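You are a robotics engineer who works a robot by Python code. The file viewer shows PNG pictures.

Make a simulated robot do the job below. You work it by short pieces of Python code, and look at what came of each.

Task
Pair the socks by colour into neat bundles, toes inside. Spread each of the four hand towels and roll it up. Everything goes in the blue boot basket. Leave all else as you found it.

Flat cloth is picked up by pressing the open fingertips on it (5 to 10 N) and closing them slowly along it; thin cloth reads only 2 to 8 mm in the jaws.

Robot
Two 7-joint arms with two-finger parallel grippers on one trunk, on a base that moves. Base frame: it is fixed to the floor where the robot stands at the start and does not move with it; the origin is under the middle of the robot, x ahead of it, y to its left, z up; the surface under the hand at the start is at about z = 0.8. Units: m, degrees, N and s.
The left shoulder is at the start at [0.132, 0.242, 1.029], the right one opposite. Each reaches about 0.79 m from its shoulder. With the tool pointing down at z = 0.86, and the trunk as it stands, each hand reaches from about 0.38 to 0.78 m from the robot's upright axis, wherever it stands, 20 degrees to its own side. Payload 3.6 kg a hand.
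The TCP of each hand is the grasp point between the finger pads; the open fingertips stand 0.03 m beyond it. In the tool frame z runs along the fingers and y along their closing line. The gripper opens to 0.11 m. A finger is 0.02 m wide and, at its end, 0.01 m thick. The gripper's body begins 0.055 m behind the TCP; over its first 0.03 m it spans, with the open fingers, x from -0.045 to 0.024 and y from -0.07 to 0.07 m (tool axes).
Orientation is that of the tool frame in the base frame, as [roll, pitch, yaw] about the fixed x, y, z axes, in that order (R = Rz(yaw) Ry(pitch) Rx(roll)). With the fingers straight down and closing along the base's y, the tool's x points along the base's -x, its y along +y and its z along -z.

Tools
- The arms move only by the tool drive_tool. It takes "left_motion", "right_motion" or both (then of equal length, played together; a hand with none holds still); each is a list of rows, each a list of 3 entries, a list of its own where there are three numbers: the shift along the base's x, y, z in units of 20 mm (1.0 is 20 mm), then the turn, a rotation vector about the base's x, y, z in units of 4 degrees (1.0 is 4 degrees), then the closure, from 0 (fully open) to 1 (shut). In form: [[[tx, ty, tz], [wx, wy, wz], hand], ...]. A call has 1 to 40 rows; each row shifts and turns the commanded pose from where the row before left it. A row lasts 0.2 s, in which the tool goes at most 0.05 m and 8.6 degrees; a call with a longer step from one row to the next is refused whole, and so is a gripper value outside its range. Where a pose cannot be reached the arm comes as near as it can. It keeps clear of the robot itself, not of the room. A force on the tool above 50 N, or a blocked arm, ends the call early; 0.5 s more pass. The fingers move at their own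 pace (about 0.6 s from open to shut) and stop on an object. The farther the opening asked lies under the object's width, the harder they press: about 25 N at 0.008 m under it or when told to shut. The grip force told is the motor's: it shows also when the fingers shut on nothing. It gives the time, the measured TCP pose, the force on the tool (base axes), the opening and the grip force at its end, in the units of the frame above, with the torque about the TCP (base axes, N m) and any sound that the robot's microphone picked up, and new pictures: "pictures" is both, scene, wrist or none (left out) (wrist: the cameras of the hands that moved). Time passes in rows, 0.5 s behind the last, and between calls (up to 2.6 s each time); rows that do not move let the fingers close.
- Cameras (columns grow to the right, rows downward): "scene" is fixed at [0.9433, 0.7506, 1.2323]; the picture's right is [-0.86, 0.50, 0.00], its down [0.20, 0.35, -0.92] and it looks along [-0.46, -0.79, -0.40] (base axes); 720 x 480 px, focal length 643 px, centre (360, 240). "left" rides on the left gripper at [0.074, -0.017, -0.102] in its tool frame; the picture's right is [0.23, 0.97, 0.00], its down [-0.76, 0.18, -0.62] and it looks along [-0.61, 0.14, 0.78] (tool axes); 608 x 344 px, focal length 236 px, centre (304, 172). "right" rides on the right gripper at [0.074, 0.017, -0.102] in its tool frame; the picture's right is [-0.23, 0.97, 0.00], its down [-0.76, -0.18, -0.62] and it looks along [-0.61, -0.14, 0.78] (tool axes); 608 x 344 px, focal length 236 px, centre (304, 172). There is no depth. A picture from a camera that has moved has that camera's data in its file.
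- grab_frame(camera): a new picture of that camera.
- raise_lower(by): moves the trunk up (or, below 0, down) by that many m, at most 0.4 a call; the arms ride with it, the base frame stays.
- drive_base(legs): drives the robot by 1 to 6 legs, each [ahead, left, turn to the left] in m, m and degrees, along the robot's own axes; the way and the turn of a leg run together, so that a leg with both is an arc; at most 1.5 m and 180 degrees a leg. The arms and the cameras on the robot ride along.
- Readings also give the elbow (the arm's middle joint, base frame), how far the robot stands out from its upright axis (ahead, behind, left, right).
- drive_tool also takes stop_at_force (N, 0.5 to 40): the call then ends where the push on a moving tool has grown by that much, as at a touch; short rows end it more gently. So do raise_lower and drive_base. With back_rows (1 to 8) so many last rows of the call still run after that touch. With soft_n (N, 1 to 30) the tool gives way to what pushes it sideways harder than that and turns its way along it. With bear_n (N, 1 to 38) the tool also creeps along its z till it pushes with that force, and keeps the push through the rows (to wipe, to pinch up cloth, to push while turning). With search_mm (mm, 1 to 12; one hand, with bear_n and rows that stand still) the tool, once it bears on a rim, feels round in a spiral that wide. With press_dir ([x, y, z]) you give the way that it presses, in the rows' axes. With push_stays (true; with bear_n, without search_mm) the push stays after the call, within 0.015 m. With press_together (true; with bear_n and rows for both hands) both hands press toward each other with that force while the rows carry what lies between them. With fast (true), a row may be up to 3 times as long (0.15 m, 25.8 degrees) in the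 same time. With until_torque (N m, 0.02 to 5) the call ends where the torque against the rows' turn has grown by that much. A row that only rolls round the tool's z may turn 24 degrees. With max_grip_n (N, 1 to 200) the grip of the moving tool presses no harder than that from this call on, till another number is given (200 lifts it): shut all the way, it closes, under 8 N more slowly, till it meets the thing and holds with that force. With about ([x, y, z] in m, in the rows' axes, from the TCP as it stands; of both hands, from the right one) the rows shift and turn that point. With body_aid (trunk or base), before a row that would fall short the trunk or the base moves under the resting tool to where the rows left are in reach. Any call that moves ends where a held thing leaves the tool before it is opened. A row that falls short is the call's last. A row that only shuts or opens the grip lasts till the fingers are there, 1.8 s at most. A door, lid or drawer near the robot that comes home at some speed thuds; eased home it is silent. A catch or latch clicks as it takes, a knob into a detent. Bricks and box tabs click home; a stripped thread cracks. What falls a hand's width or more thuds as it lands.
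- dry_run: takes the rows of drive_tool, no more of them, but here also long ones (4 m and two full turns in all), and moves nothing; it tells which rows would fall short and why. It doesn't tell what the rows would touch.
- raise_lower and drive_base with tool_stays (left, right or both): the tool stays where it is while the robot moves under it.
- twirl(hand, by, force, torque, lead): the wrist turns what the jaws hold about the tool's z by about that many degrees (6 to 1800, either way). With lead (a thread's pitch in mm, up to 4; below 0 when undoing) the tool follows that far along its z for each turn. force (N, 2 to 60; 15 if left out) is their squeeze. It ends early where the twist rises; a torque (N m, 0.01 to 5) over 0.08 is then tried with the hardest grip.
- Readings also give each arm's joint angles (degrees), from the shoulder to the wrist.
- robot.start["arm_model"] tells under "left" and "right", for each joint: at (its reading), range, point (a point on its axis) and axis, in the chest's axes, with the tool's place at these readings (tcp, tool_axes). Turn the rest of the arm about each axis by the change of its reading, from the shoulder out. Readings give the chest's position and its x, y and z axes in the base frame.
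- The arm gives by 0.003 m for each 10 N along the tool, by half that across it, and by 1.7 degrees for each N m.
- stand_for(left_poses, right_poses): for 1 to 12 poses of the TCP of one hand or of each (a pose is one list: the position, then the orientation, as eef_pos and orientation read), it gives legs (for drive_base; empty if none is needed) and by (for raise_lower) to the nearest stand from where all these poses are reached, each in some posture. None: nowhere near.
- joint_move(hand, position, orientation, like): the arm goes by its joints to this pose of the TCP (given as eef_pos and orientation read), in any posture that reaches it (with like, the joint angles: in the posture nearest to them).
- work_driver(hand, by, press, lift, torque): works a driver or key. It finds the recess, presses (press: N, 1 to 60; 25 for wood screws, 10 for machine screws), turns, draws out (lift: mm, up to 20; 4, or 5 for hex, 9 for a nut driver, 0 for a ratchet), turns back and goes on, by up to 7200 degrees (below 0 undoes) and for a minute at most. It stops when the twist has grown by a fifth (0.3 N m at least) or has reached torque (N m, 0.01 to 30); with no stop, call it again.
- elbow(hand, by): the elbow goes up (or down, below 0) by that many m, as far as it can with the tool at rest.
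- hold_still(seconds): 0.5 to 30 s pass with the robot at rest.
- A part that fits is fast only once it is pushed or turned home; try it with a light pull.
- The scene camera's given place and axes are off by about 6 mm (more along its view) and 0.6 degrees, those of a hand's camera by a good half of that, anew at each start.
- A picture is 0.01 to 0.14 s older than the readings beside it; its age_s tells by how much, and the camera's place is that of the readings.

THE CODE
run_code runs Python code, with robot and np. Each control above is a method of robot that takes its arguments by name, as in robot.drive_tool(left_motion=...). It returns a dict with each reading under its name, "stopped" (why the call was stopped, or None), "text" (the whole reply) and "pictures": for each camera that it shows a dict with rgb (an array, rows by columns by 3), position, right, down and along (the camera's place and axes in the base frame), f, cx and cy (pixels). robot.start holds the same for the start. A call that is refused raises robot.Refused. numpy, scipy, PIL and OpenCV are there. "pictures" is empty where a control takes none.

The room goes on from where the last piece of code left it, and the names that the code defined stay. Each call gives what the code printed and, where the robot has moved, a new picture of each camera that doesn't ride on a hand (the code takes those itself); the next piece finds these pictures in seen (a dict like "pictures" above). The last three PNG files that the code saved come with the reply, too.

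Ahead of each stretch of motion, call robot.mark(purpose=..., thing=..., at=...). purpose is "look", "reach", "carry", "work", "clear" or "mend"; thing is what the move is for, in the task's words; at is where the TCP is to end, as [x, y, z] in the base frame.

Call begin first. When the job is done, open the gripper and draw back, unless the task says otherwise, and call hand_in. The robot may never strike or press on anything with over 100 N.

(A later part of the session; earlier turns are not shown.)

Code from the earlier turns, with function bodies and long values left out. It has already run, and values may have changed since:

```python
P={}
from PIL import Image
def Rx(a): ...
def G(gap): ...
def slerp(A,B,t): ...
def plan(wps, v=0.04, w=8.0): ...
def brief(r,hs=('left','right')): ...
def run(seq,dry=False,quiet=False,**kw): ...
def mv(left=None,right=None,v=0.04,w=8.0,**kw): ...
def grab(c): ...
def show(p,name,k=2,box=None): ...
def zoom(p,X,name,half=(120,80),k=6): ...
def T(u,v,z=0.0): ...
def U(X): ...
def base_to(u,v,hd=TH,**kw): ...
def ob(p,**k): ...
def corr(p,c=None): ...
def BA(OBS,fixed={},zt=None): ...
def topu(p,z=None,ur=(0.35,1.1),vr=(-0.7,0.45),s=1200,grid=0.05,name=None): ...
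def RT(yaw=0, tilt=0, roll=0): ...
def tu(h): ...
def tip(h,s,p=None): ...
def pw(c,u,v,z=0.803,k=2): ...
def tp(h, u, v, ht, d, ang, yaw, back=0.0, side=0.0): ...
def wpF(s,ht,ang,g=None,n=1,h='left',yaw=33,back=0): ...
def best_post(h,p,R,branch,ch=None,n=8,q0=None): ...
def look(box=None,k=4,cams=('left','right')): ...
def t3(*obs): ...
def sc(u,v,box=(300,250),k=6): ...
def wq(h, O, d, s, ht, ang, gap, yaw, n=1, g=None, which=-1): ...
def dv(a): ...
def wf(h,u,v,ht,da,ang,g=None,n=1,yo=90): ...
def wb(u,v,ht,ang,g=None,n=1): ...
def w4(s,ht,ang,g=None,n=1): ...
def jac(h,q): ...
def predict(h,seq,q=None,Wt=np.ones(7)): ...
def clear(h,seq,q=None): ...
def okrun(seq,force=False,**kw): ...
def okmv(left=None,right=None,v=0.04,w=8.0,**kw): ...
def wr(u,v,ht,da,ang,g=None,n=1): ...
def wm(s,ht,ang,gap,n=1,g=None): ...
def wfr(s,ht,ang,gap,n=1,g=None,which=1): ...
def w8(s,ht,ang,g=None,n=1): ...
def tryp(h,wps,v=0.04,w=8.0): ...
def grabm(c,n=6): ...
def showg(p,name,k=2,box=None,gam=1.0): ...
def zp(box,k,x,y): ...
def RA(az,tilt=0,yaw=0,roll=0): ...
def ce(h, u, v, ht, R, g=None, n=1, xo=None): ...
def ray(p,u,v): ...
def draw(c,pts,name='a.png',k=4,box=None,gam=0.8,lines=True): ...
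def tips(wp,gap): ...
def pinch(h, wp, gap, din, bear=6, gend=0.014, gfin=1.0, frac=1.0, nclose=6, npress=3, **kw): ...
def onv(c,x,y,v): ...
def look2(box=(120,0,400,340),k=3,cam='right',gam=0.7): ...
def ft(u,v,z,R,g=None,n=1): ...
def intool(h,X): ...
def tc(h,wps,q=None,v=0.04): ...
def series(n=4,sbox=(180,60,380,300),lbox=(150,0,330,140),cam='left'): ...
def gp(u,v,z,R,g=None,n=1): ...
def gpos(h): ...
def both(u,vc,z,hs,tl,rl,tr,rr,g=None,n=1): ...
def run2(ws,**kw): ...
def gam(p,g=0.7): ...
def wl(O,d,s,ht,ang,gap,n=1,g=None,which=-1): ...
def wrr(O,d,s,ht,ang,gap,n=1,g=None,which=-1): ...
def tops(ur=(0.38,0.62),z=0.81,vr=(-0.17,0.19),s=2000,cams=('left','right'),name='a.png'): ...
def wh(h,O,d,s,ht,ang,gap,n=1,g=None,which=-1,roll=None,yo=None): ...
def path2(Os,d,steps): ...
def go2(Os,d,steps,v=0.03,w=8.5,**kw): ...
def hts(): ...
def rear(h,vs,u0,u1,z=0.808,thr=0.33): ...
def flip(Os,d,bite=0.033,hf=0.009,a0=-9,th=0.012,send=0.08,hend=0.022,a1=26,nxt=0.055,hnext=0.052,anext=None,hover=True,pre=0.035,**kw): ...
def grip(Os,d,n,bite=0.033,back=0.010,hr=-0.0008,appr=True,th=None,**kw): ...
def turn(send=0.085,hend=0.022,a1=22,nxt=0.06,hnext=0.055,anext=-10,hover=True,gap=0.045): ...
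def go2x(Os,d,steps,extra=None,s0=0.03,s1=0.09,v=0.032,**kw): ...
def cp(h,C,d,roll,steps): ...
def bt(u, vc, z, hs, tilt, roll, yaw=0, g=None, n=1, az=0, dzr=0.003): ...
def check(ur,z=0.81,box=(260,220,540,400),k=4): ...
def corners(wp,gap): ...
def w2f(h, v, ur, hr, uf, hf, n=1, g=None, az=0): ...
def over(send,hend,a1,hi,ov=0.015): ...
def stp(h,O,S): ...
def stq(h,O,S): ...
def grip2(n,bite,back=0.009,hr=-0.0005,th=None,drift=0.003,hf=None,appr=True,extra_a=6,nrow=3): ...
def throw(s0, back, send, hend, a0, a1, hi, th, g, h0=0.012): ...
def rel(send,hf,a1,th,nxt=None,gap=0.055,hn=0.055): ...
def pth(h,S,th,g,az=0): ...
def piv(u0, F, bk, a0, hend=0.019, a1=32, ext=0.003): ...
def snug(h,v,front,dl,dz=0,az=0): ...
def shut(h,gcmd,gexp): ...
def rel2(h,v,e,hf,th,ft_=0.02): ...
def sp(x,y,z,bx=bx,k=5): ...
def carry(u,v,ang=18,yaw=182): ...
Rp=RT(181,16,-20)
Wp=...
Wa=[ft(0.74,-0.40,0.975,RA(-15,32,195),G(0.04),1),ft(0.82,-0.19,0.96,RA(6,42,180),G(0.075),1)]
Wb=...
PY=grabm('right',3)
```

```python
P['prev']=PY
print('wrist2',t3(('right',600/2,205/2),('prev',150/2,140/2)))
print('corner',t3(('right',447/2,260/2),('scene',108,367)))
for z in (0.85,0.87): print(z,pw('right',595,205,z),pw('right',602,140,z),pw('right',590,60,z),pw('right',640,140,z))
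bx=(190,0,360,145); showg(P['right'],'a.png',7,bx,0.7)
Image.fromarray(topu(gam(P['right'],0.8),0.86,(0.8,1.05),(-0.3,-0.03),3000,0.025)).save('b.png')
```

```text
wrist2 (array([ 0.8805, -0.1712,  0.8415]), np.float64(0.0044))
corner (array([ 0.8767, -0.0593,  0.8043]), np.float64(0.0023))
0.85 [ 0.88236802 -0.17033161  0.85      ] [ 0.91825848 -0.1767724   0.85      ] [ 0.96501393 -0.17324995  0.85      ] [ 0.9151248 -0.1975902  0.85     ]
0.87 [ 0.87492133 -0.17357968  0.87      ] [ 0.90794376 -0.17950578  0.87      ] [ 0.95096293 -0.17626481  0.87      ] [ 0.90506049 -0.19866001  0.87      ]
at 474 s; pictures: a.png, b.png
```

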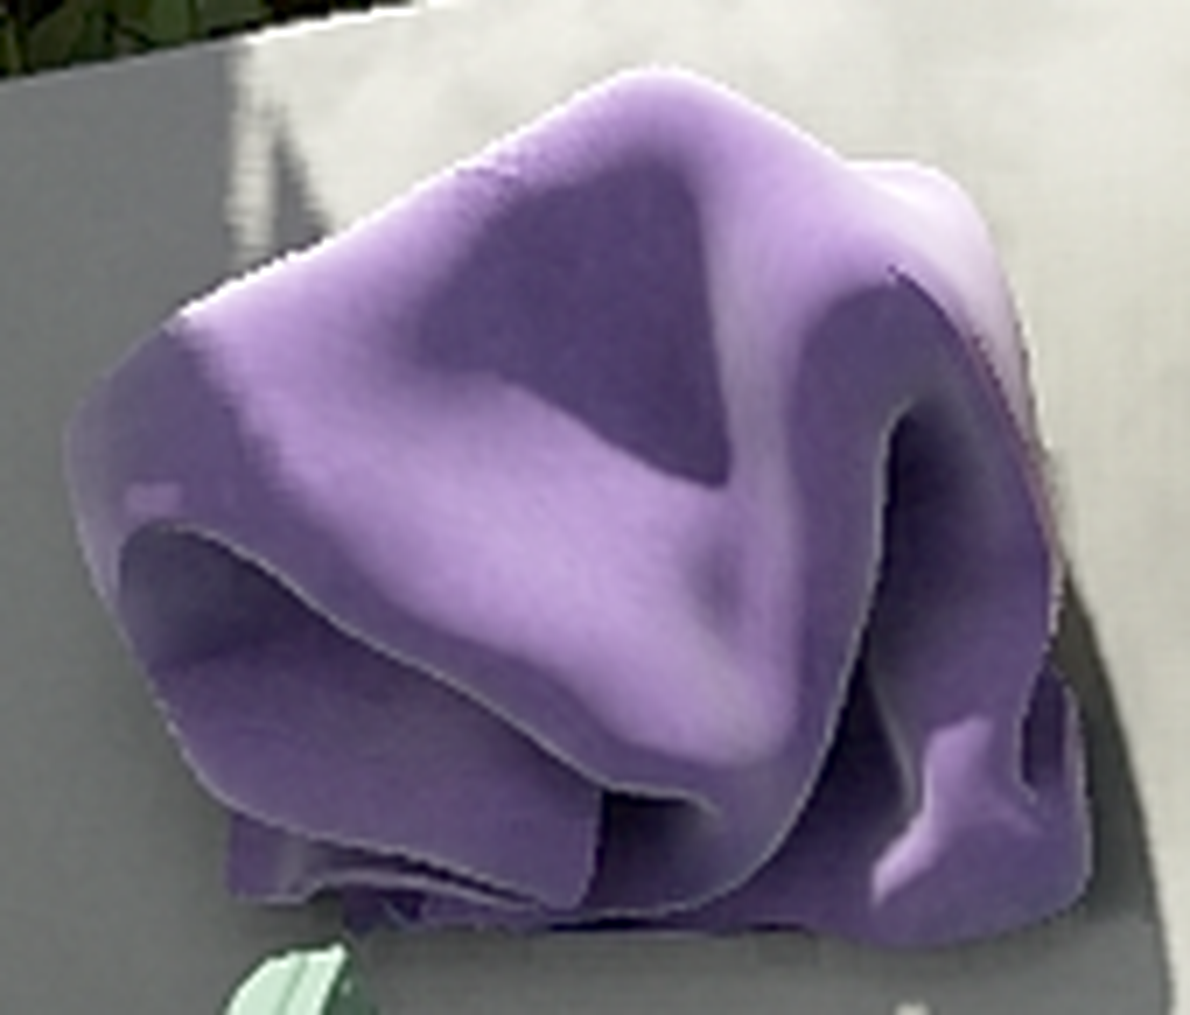

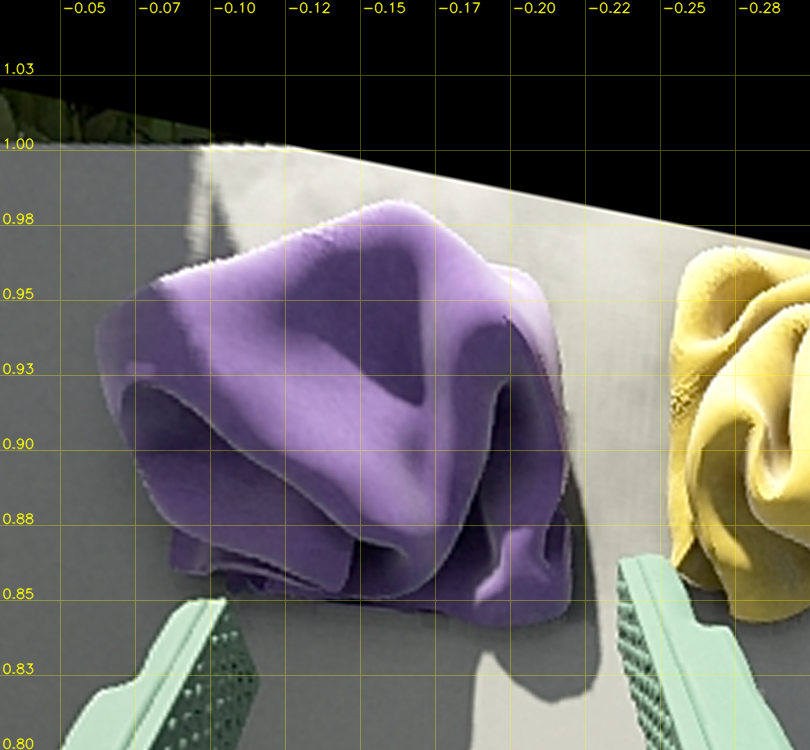

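```python
Rg=RA(4,43,180)
Wg=[ft(0.893,-0.180,0.885,Rg,G(0.062),2),ft(0.925,-0.178,0.836,Rg,None,2),ft(0.925,-0.178,0.836,Rg,1.0,4)]
robot.mark(purpose='reach',thing='purple hand towel',at=list(Wg[-1][0]))
r=okmv(right=Wg,v=0.04)
look2((0,150,250,420),4,gam=0.8)
```

```text
right clear {'table': np.float64(0.137), 'basket': np.float64(0.095), 'tray': np.float64(0.53)} elbow zmin 1.016
DRY 9 every row is in reach
t=482.1 stopped=None
 right: [0.9208, -0.0422, 0.8579] [-179.8, -42.9, 12.7] F=[0.6, -1.1, 1.0] gap=0.0086 gf=12.2 q=[107.1, 15.3, -93.4, 45.9, -126.9, 57.0, 20.4]
 right joints allow a turn about the tool's z of: [170.0, -200.0]
at 482 s; pictures: scene, a.png, b.png
```

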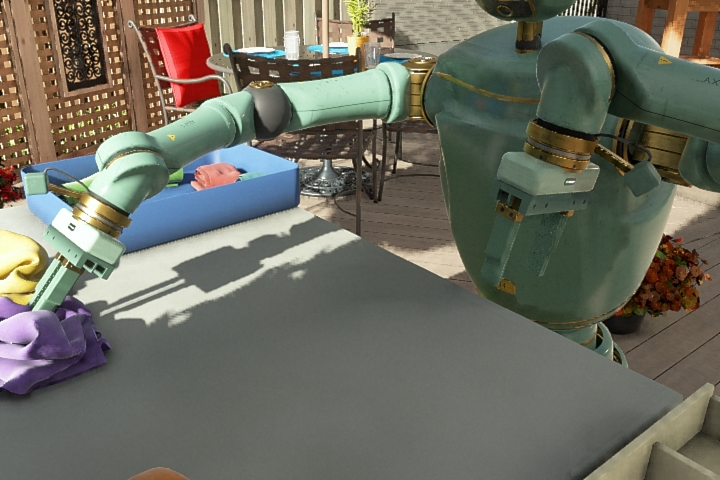

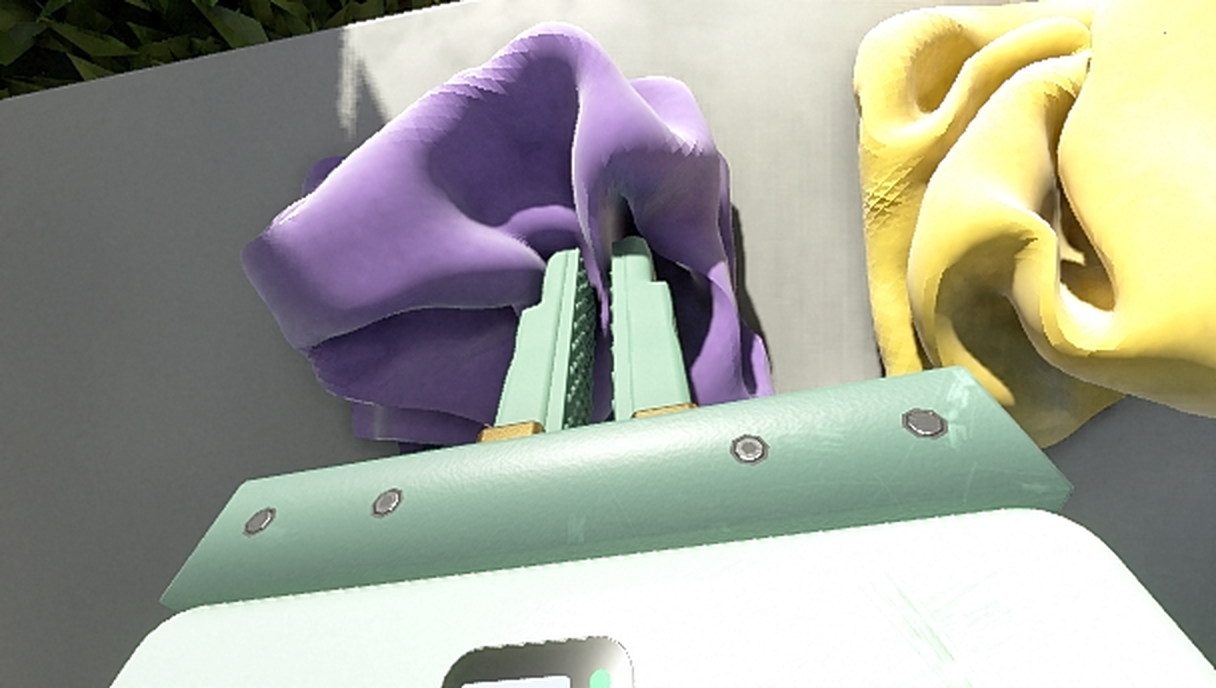

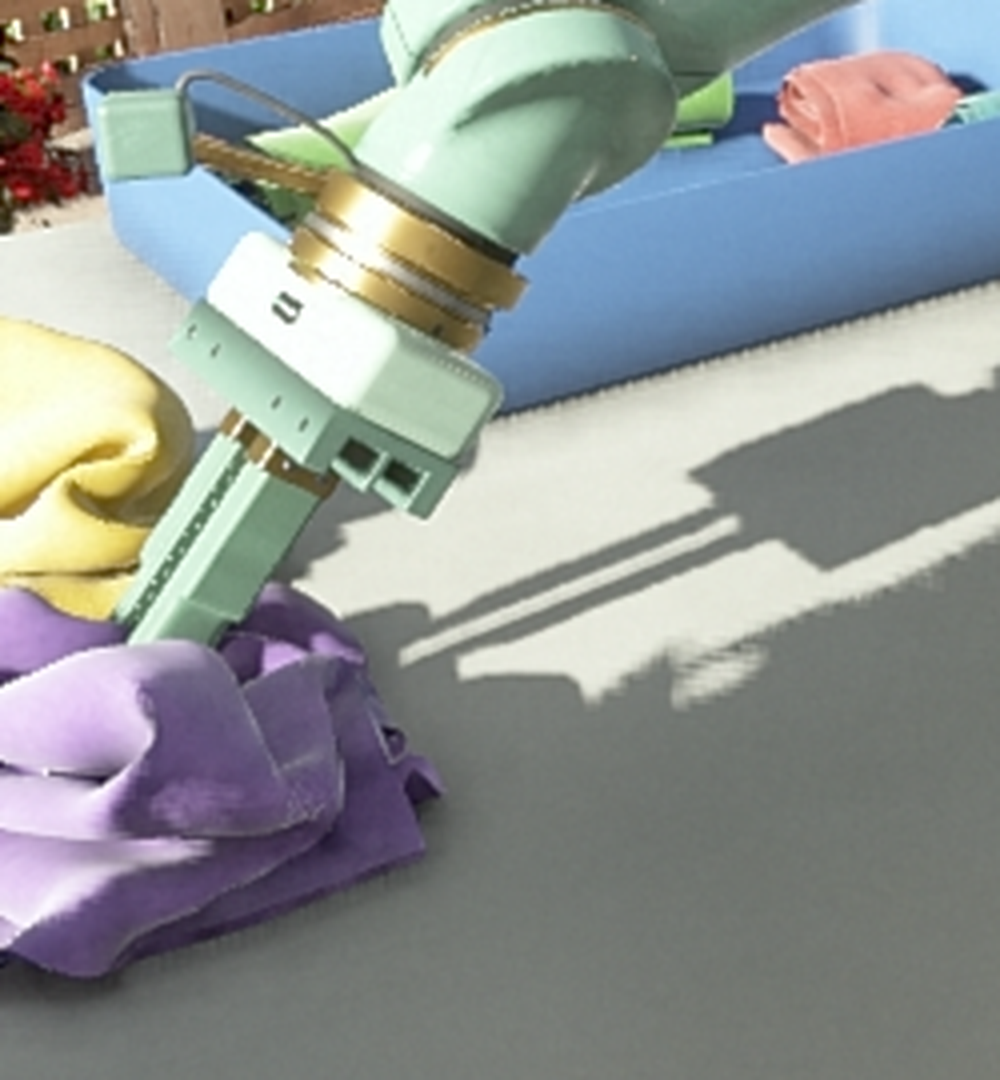

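```python
WR=[ft(0.905,-0.172,0.93,RA(5,48,180),None,1),ft(0.84,-0.15,1.06,RA(10,58,180),None,1),ft(0.74,-0.11,1.17,RA(18,67,180),None,1),ft(0.69,-0.085,1.21,RA(24,70,180),None,2)]
WL=[ft(0.56,0.215,0.935,RT(-55,8,-18),None,1),ft(0.59,0.19,0.945,RT(-5,4,-35),None,1),ft(0.62,0.16,0.955,RT(45,2,-52),None,1),ft(0.645,0.13,0.96,RT(85,0,-64),G(0.06),2)]
robot.mark(purpose='carry',thing='purple hand towel',at=list(WR[-1][0]))
r=okmv(left=WL,right=WR,v=0.04,w=8.5)
for c in ['scene','left','right']: P[c]=grab(c)
showg(P['left'],'a.png',2,None,0.7); showg(P['scene'],'b.png',3,(60,0,460,360),0.7); showg(P['right'],'c.png',2,None,0.7)
```

```text
left clear {'table': np.float64(0.167), 'basket': np.float64(0.583), 'tray': np.float64(0.097)} elbow zmin 1.016
right clear {'table': np.float64(0.153), 'basket': np.float64(0.099), 'tray': np.float64(0.534)} elbow zmin 1.025
DRY 24 every row is in reach
t=487.4 stopped=None
 left: [0.6141, 0.2512, 0.973] [-170.5, -63.5, -92.0] F=[-1.0, -1.4, -1.1] gap=0.0603 gf=0.1 q=[102.0, 57.1, -75.3, 94.7, 161.4, -73.5, 133.4]
 right: [0.6711, 0.0035, 1.2199] [179.5, -70.1, 32.8] F=[0.8, -1.9, -0.9] gap=0.0086 gf=10.3 q=[143.7, 38.3, -82.4, 107.4, -131.1, 75.6, 36.2]
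 left joints allow a turn about the tool's z of: [360.0, -40.0] | right joints allow a turn about the tool's z of: [160.0, -220.0]
at 488 s; pictures: scene, a.png, b.png, c.png
```

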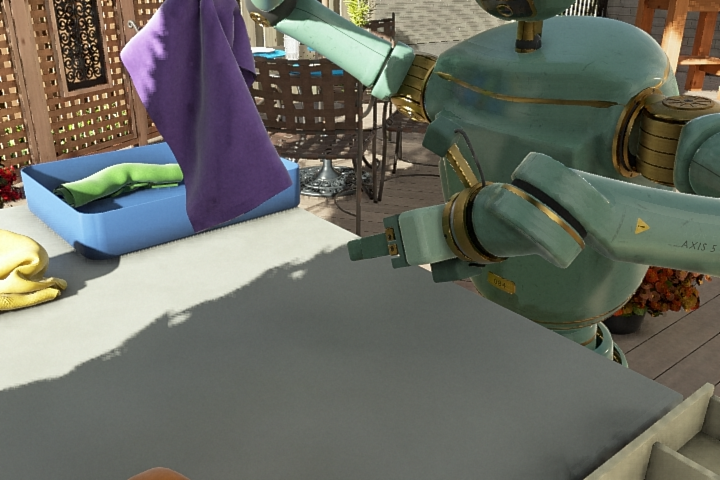

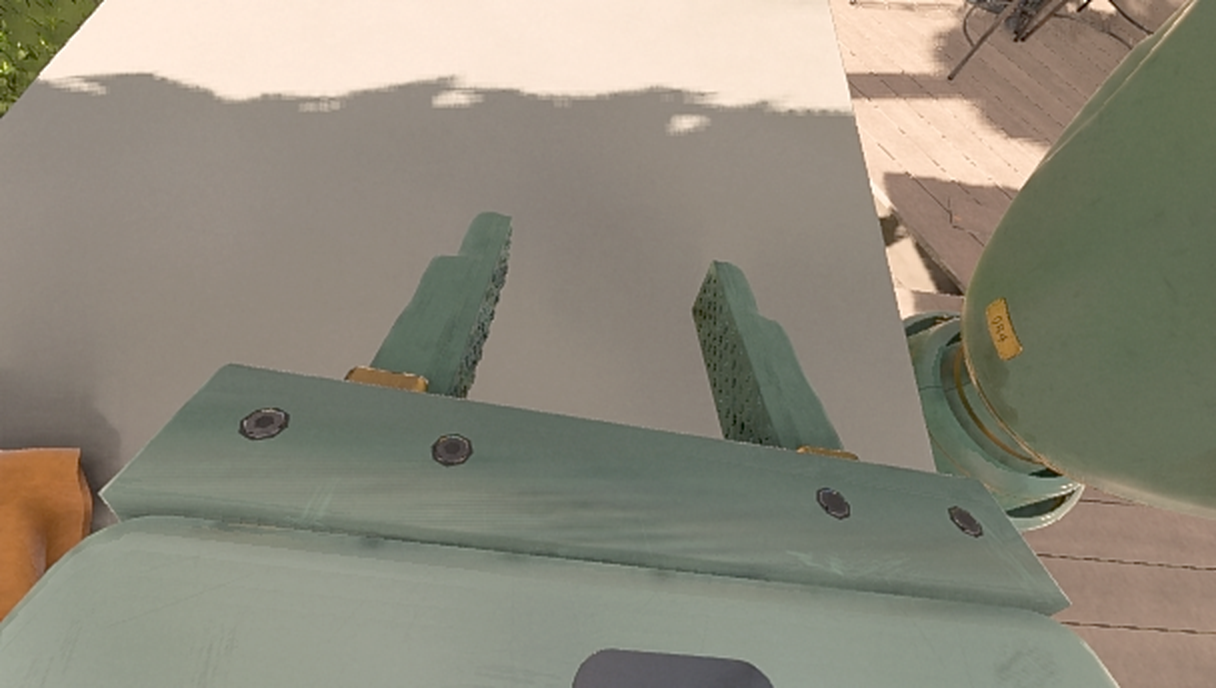

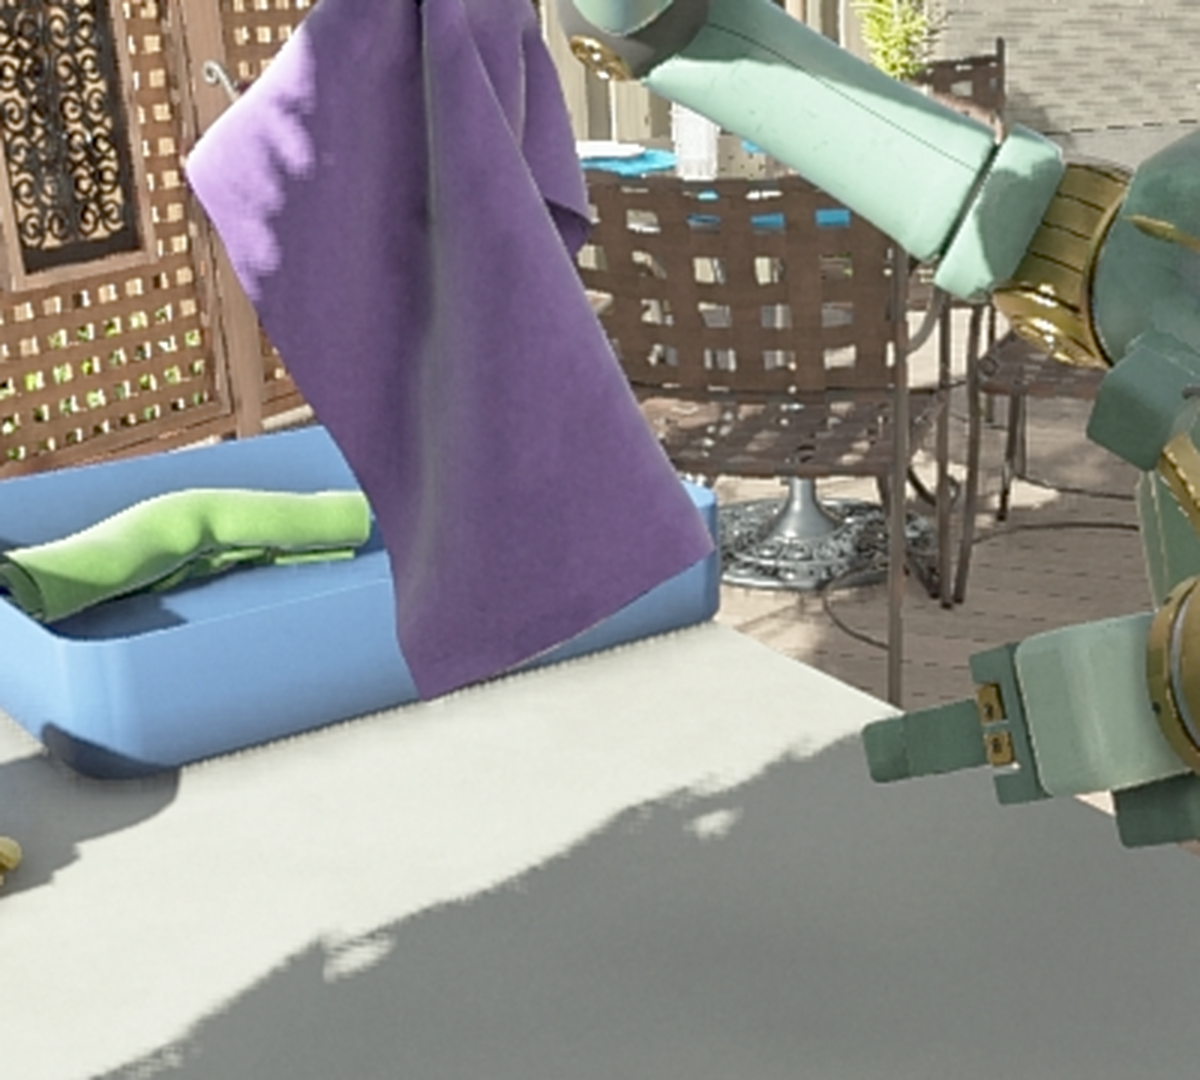

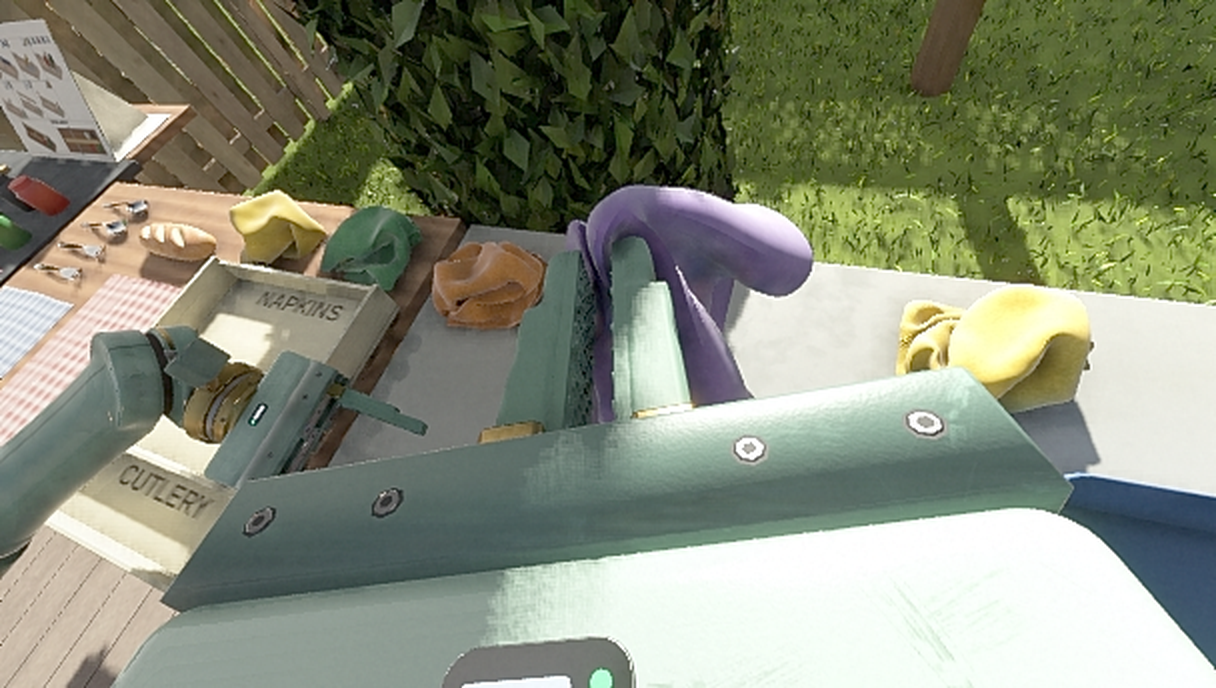

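```python
for c in ['scene','left','right']: P[c]=grab(c)
bx=(100,0,340,260); showg(P['scene'],'b.png',5,bx,0.55)
for nm,(x,y) in (('A',(297.7,183.3)),('B',(201.7,232.7))):
    print(nm,[tuple(onv('scene',x,y,v)) for v in (0.05,0,-0.05,-0.1,-0.15,-0.2)])
```

```text
A [(np.float64(0.682), np.float64(0.05), np.float64(1.015)), (np.float64(0.65), np.float64(0.0), np.float64(0.995)), (np.float64(0.617), np.float64(-0.05), np.float64(0.975)), (np.float64(0.584), np.float64(-0.1), np.float64(0.955)), (np.float64(0.551), np.float64(-0.15), np.float64(0.936)), (np.float64(0.518), np.float64(-0.2), np.float64(0.916))]
B [(np.float64(0.798), np.float64(0.05), np.float64(0.987)), (np.float64(0.775), np.float64(0.0), np.float64(0.965)), (np.float64(0.753), np.float64(-0.05), np.float64(0.942)), (np.float64(0.73), np.float64(-0.1), np.float64(0.92)), (np.float64(0.708), np.float64(-0.15), np.float64(0.898)), (np.float64(0.685), np.float64(-0.2), np.float64(0.876))]
at 491 s; pictures: b.png
```

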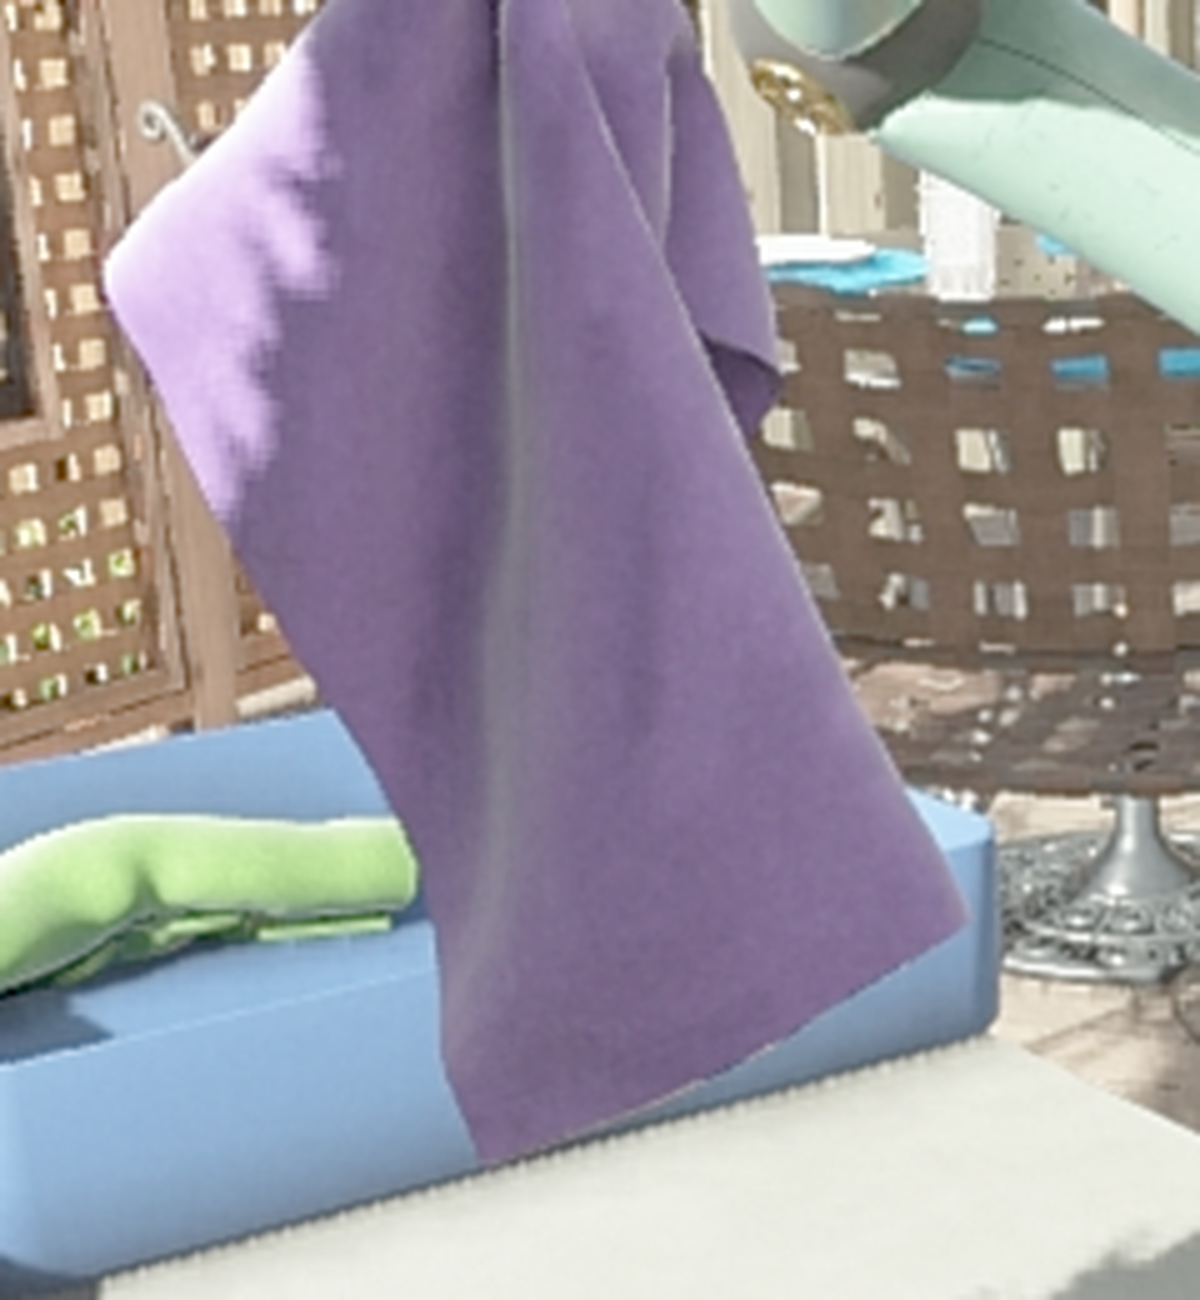

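```python
WL=[ft(0.655,0.09,0.99,RT(88,0,-67),G(0.06),2)]
robot.mark(purpose='reach',thing='purple hand towel',at=list(WL[-1][0]))
r=okmv(left=WL,v=0.04,w=8.5)
for c in ['scene','left','right']: P[c]=grab(c)
showg(P['left'],'a.png',2,None,0.7); showg(P['scene'],'b.png',5,bx,0.55)
```

```text
left clear {'table': np.float64(0.164), 'basket': np.float64(0.583), 'tray': np.float64(0.095)} elbow zmin 1.014
DRY 2 every row is in reach
t=491.5 stopped=None
 left: [0.6303, 0.2145, 1.002] [-174.5, -67.1, -87.3] F=[-0.9, -1.5, -1.3] gap=0.0603 gf=0.1 q=[101.4, 51.1, -70.8, 92.8, 158.9, -71.1, 139.8]
 left joints allow a turn about the tool's z of: [360.0, -30.0]
at 492 s; pictures: scene, a.png, b.png
```

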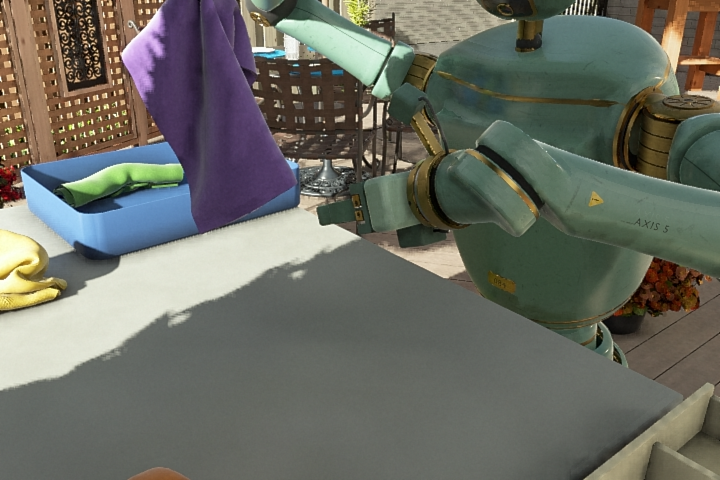

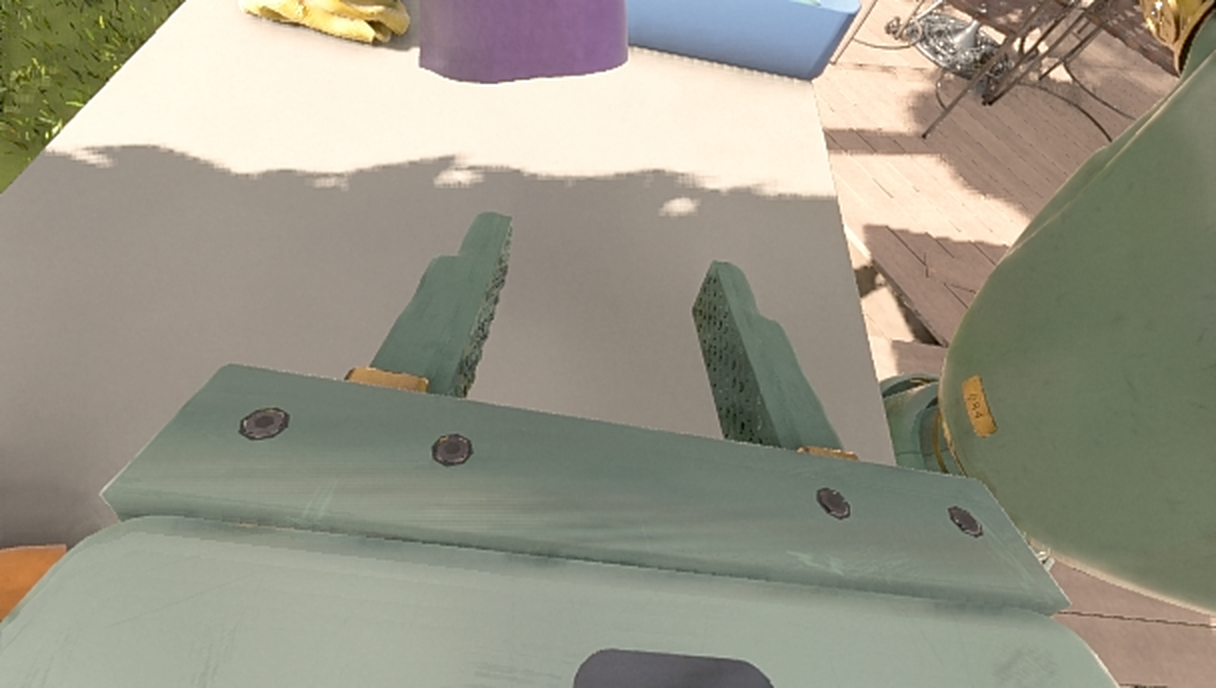

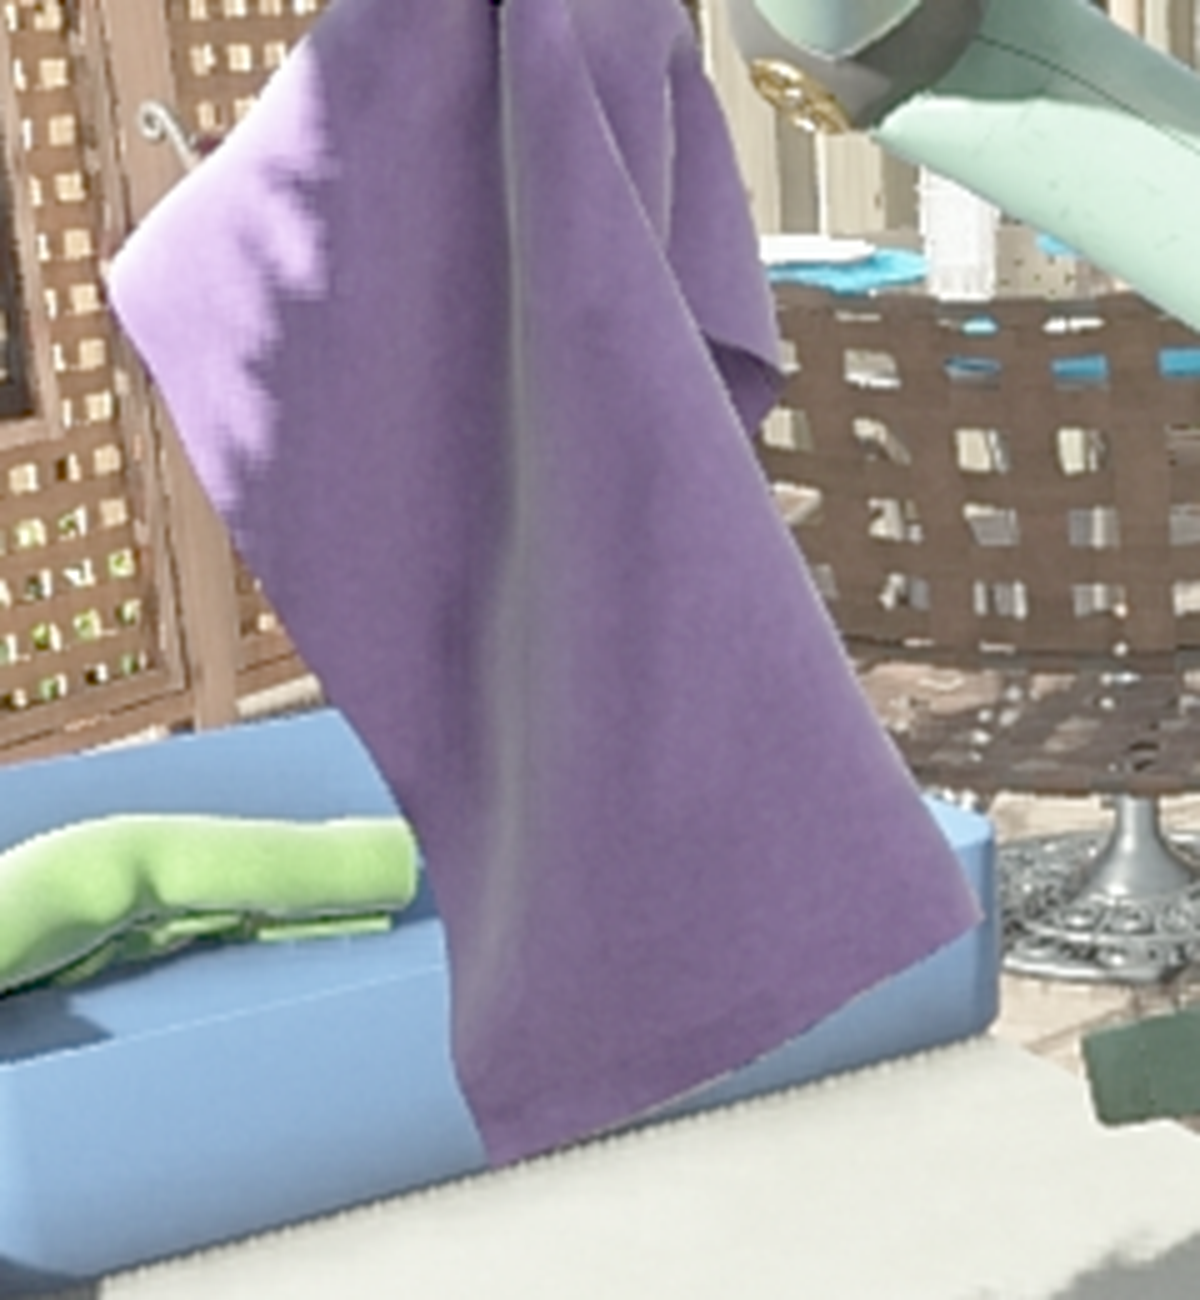

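```python
P['scene']=grab('scene'); P['left']=grab('left')
showg(P['left'],'a.png',8,(190,0,340,60),0.6); showg(P['scene'],'b.png',8,(170,130,320,250),0.55)
print('B',t3(('left',420/2,66/2),('scene',198.5,233)))
print('A',t3(('left',627/2,62/2),('scene',296,183.5)))
```

```text
B (array([ 0.7546, -0.0572,  0.9428]), np.float64(0.0027))
A (array([ 0.6522, -0.0022,  0.9974]), np.float64(0.003))
at 493 s; pictures: a.png, b.png
```

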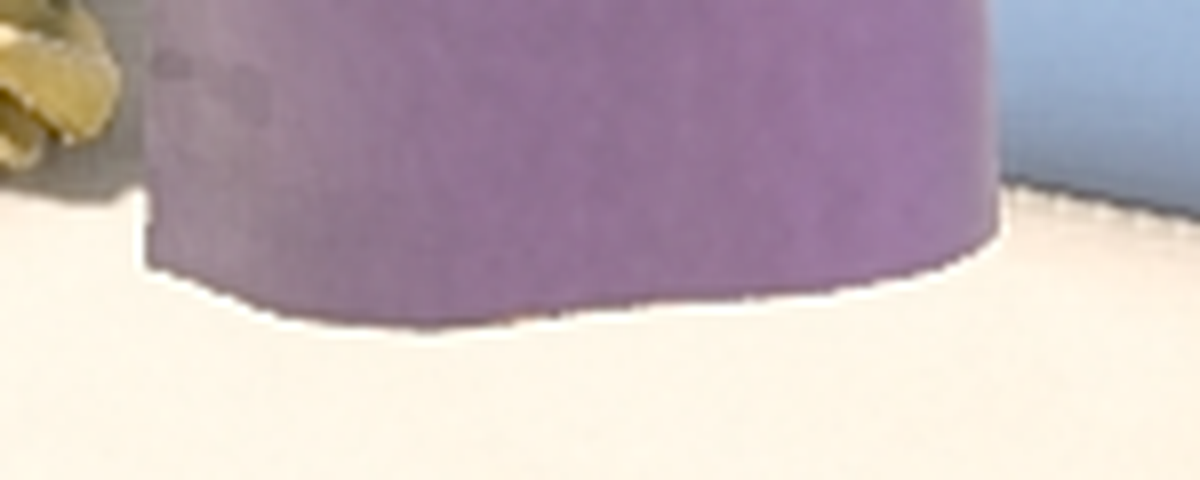

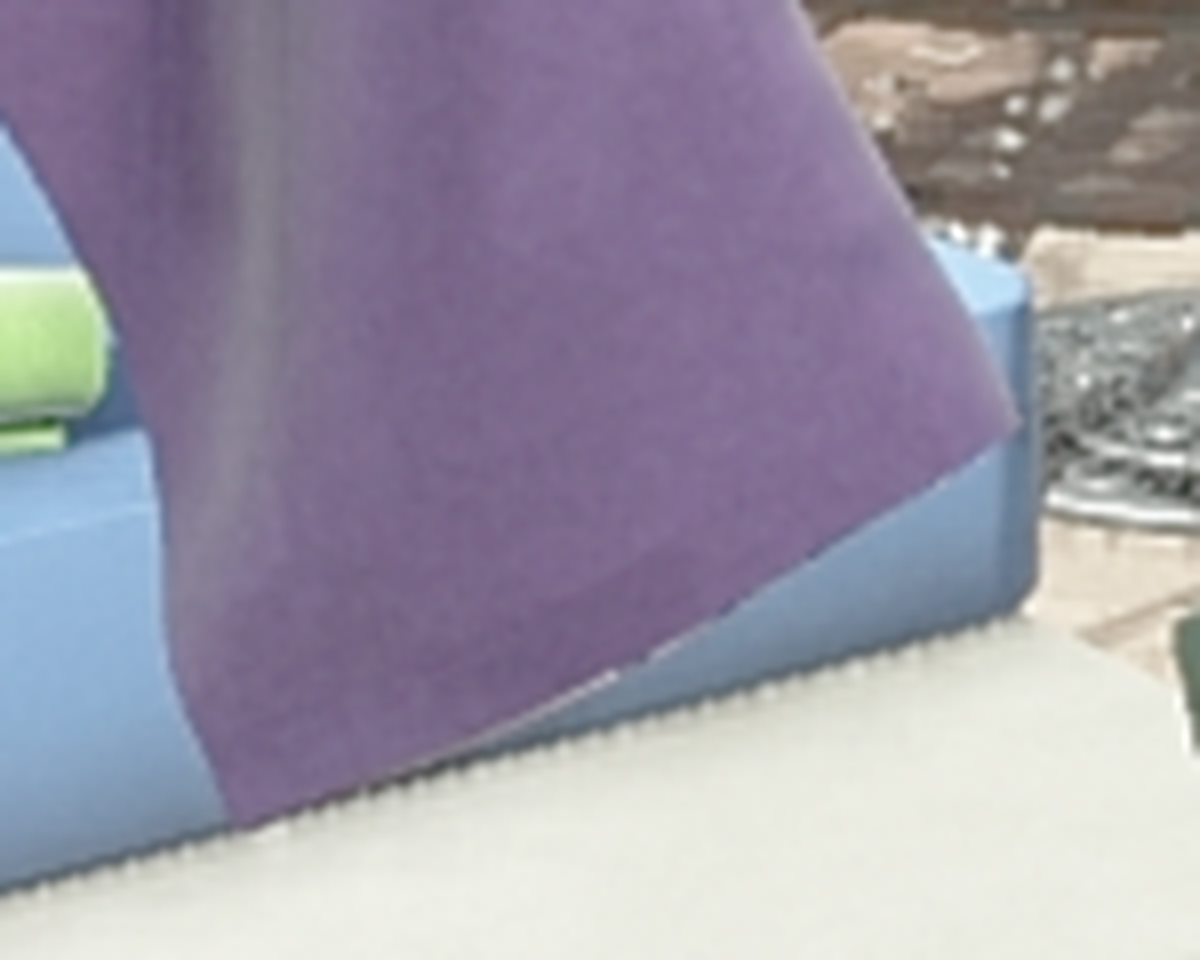

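```python
for az,tl,tp_ in ((125,45,(0.61,-0.07,1.19)),(130,42,(0.60,-0.07,1.18)),(120,50,(0.62,-0.07,1.20))):
    WR=[ft(0.655,-0.08,1.205,RA(24+0.5*(az-24),0.5*(70+tl),180),None,1),ft(*tp_,RA(az,tl,180),None,1)]
    print(az,tl); tc('right',WR)
for az,tl in ((-100,64),(-110,64),(-110,58),(-120,58)):
    WL=[ft(0.60,0.06,0.96,RA(az,tl,180),None,1),ft(0.57,-0.03,0.935,RA(az,tl,180),None,1)]
    print(az,tl); tc('left',WL)
```

```text
125 45
{'table': 0.231, 'basket': 0.161, 'tray': 0.634} ez 1.145 q [ 143.   10.  -96.   32.  -88.  157. -143.] err 0.0
130 42
{'table': 0.232, 'basket': 0.162, 'tray': 0.634} ez 1.148 q [ 144.   10.  -99.   36.  -90.  160. -150.] err 0.0
120 50
{'table': 0.23, 'basket': 0.158, 'tray': 0.634} ez 1.139 q [ 140.   11.  -89.   32.  -84.  150. -131.] err 0.0
-100 64
{'table': 0.137, 'basket': 0.497, 'tray': 0.073} ez 0.993 q [ 99.  41. -78. 107. 144. -56. 146.] err 0.0
-110 64
{'table': 0.091, 'basket': 0.489, 'tray': 0.031} ez 0.951 q [ 90.  33. -63.  98. 148. -78. 148.] err 0.0
-110 58
{'table': 0.133, 'basket': 0.485, 'tray': 0.073} ez 0.993 q [100.  34. -74.  98. 150. -75. 147.] err 0.0
-120 58
{'table': 0.054, 'basket': 0.472, 'tray': 0.023} ez 0.914 q [  83.   20.  -46.   89.  148. -110.  163.] err 0.0
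at 493 s; pictures: none, as the robot has not moved
```

```python
WR=[ft(0.65,-0.08,1.21,RA(73,60,180),None,1),ft(0.595,-0.075,1.205,RA(122,49,180),None,1)]
WL=[ft(0.62,0.10,0.98,RA(-95,64,180),None,1),ft(0.585,0.085,0.975,RA(-101,61,180),None,1)]
tc('right',WR); tc('left',WL)
robot.mark(purpose='reach',thing='purple hand towel',at=list(WL[-1][0]))
r=okmv(left=WL,right=WR,v=0.04,w=7.0)
P['scene']=grab('scene'); P['left']=grab('left'); P['scene']=grab('scene'); P['left']=grab('left')
bx=(180,0,460,280); showg(P['left'],'a.png',2,None,0.65); showg(P['scene'],'b.png',4,bx,0.55)
```

```text
{'table': 0.23, 'basket': 0.159, 'tray': 0.634} ez 1.141 q [ 141.   17.  -85.   43.  -81.  144. -122.] err 0.0
{'table': 0.163, 'basket': 0.583, 'tray': 0.093} ez 1.012 q [103.  54. -73. 102. 161. -78. 144.] err 0.0
left clear {'table': np.float64(0.158), 'basket': np.float64(0.583), 'tray': np.float64(0.09)} elbow zmin 1.01
right clear {'table': np.float64(0.23), 'basket': np.float64(0.159), 'tray': np.float64(0.634)} elbow zmin 1.141
DRY 16 every row is in reach
t=496.9 stopped=None
 left: [0.5673, 0.1977, 0.9892] [179.6, -60.9, -92.2] F=[-0.9, -1.3, -0.9] gap=0.0603 gf=0.0 q=[102.9, 53.6, -72.4, 102.3, 161.0, -78.4, 144.7]
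 right: [0.6133, -0.0024, 1.2262] [-179.9, -48.9, 130.4] F=[-1.1, -0.2, -2.3] gap=0.0082 gf=9.4 q=[140.4, 16.6, -83.6, 43.2, -81.9, 144.3, -121.8]
 left joints allow a turn about the tool's z of: [360.0, -30.0] | right joints allow a turn about the tool's z of: [320.0, -50.0]
at 497 s; pictures: scene, a.png, b.png
```

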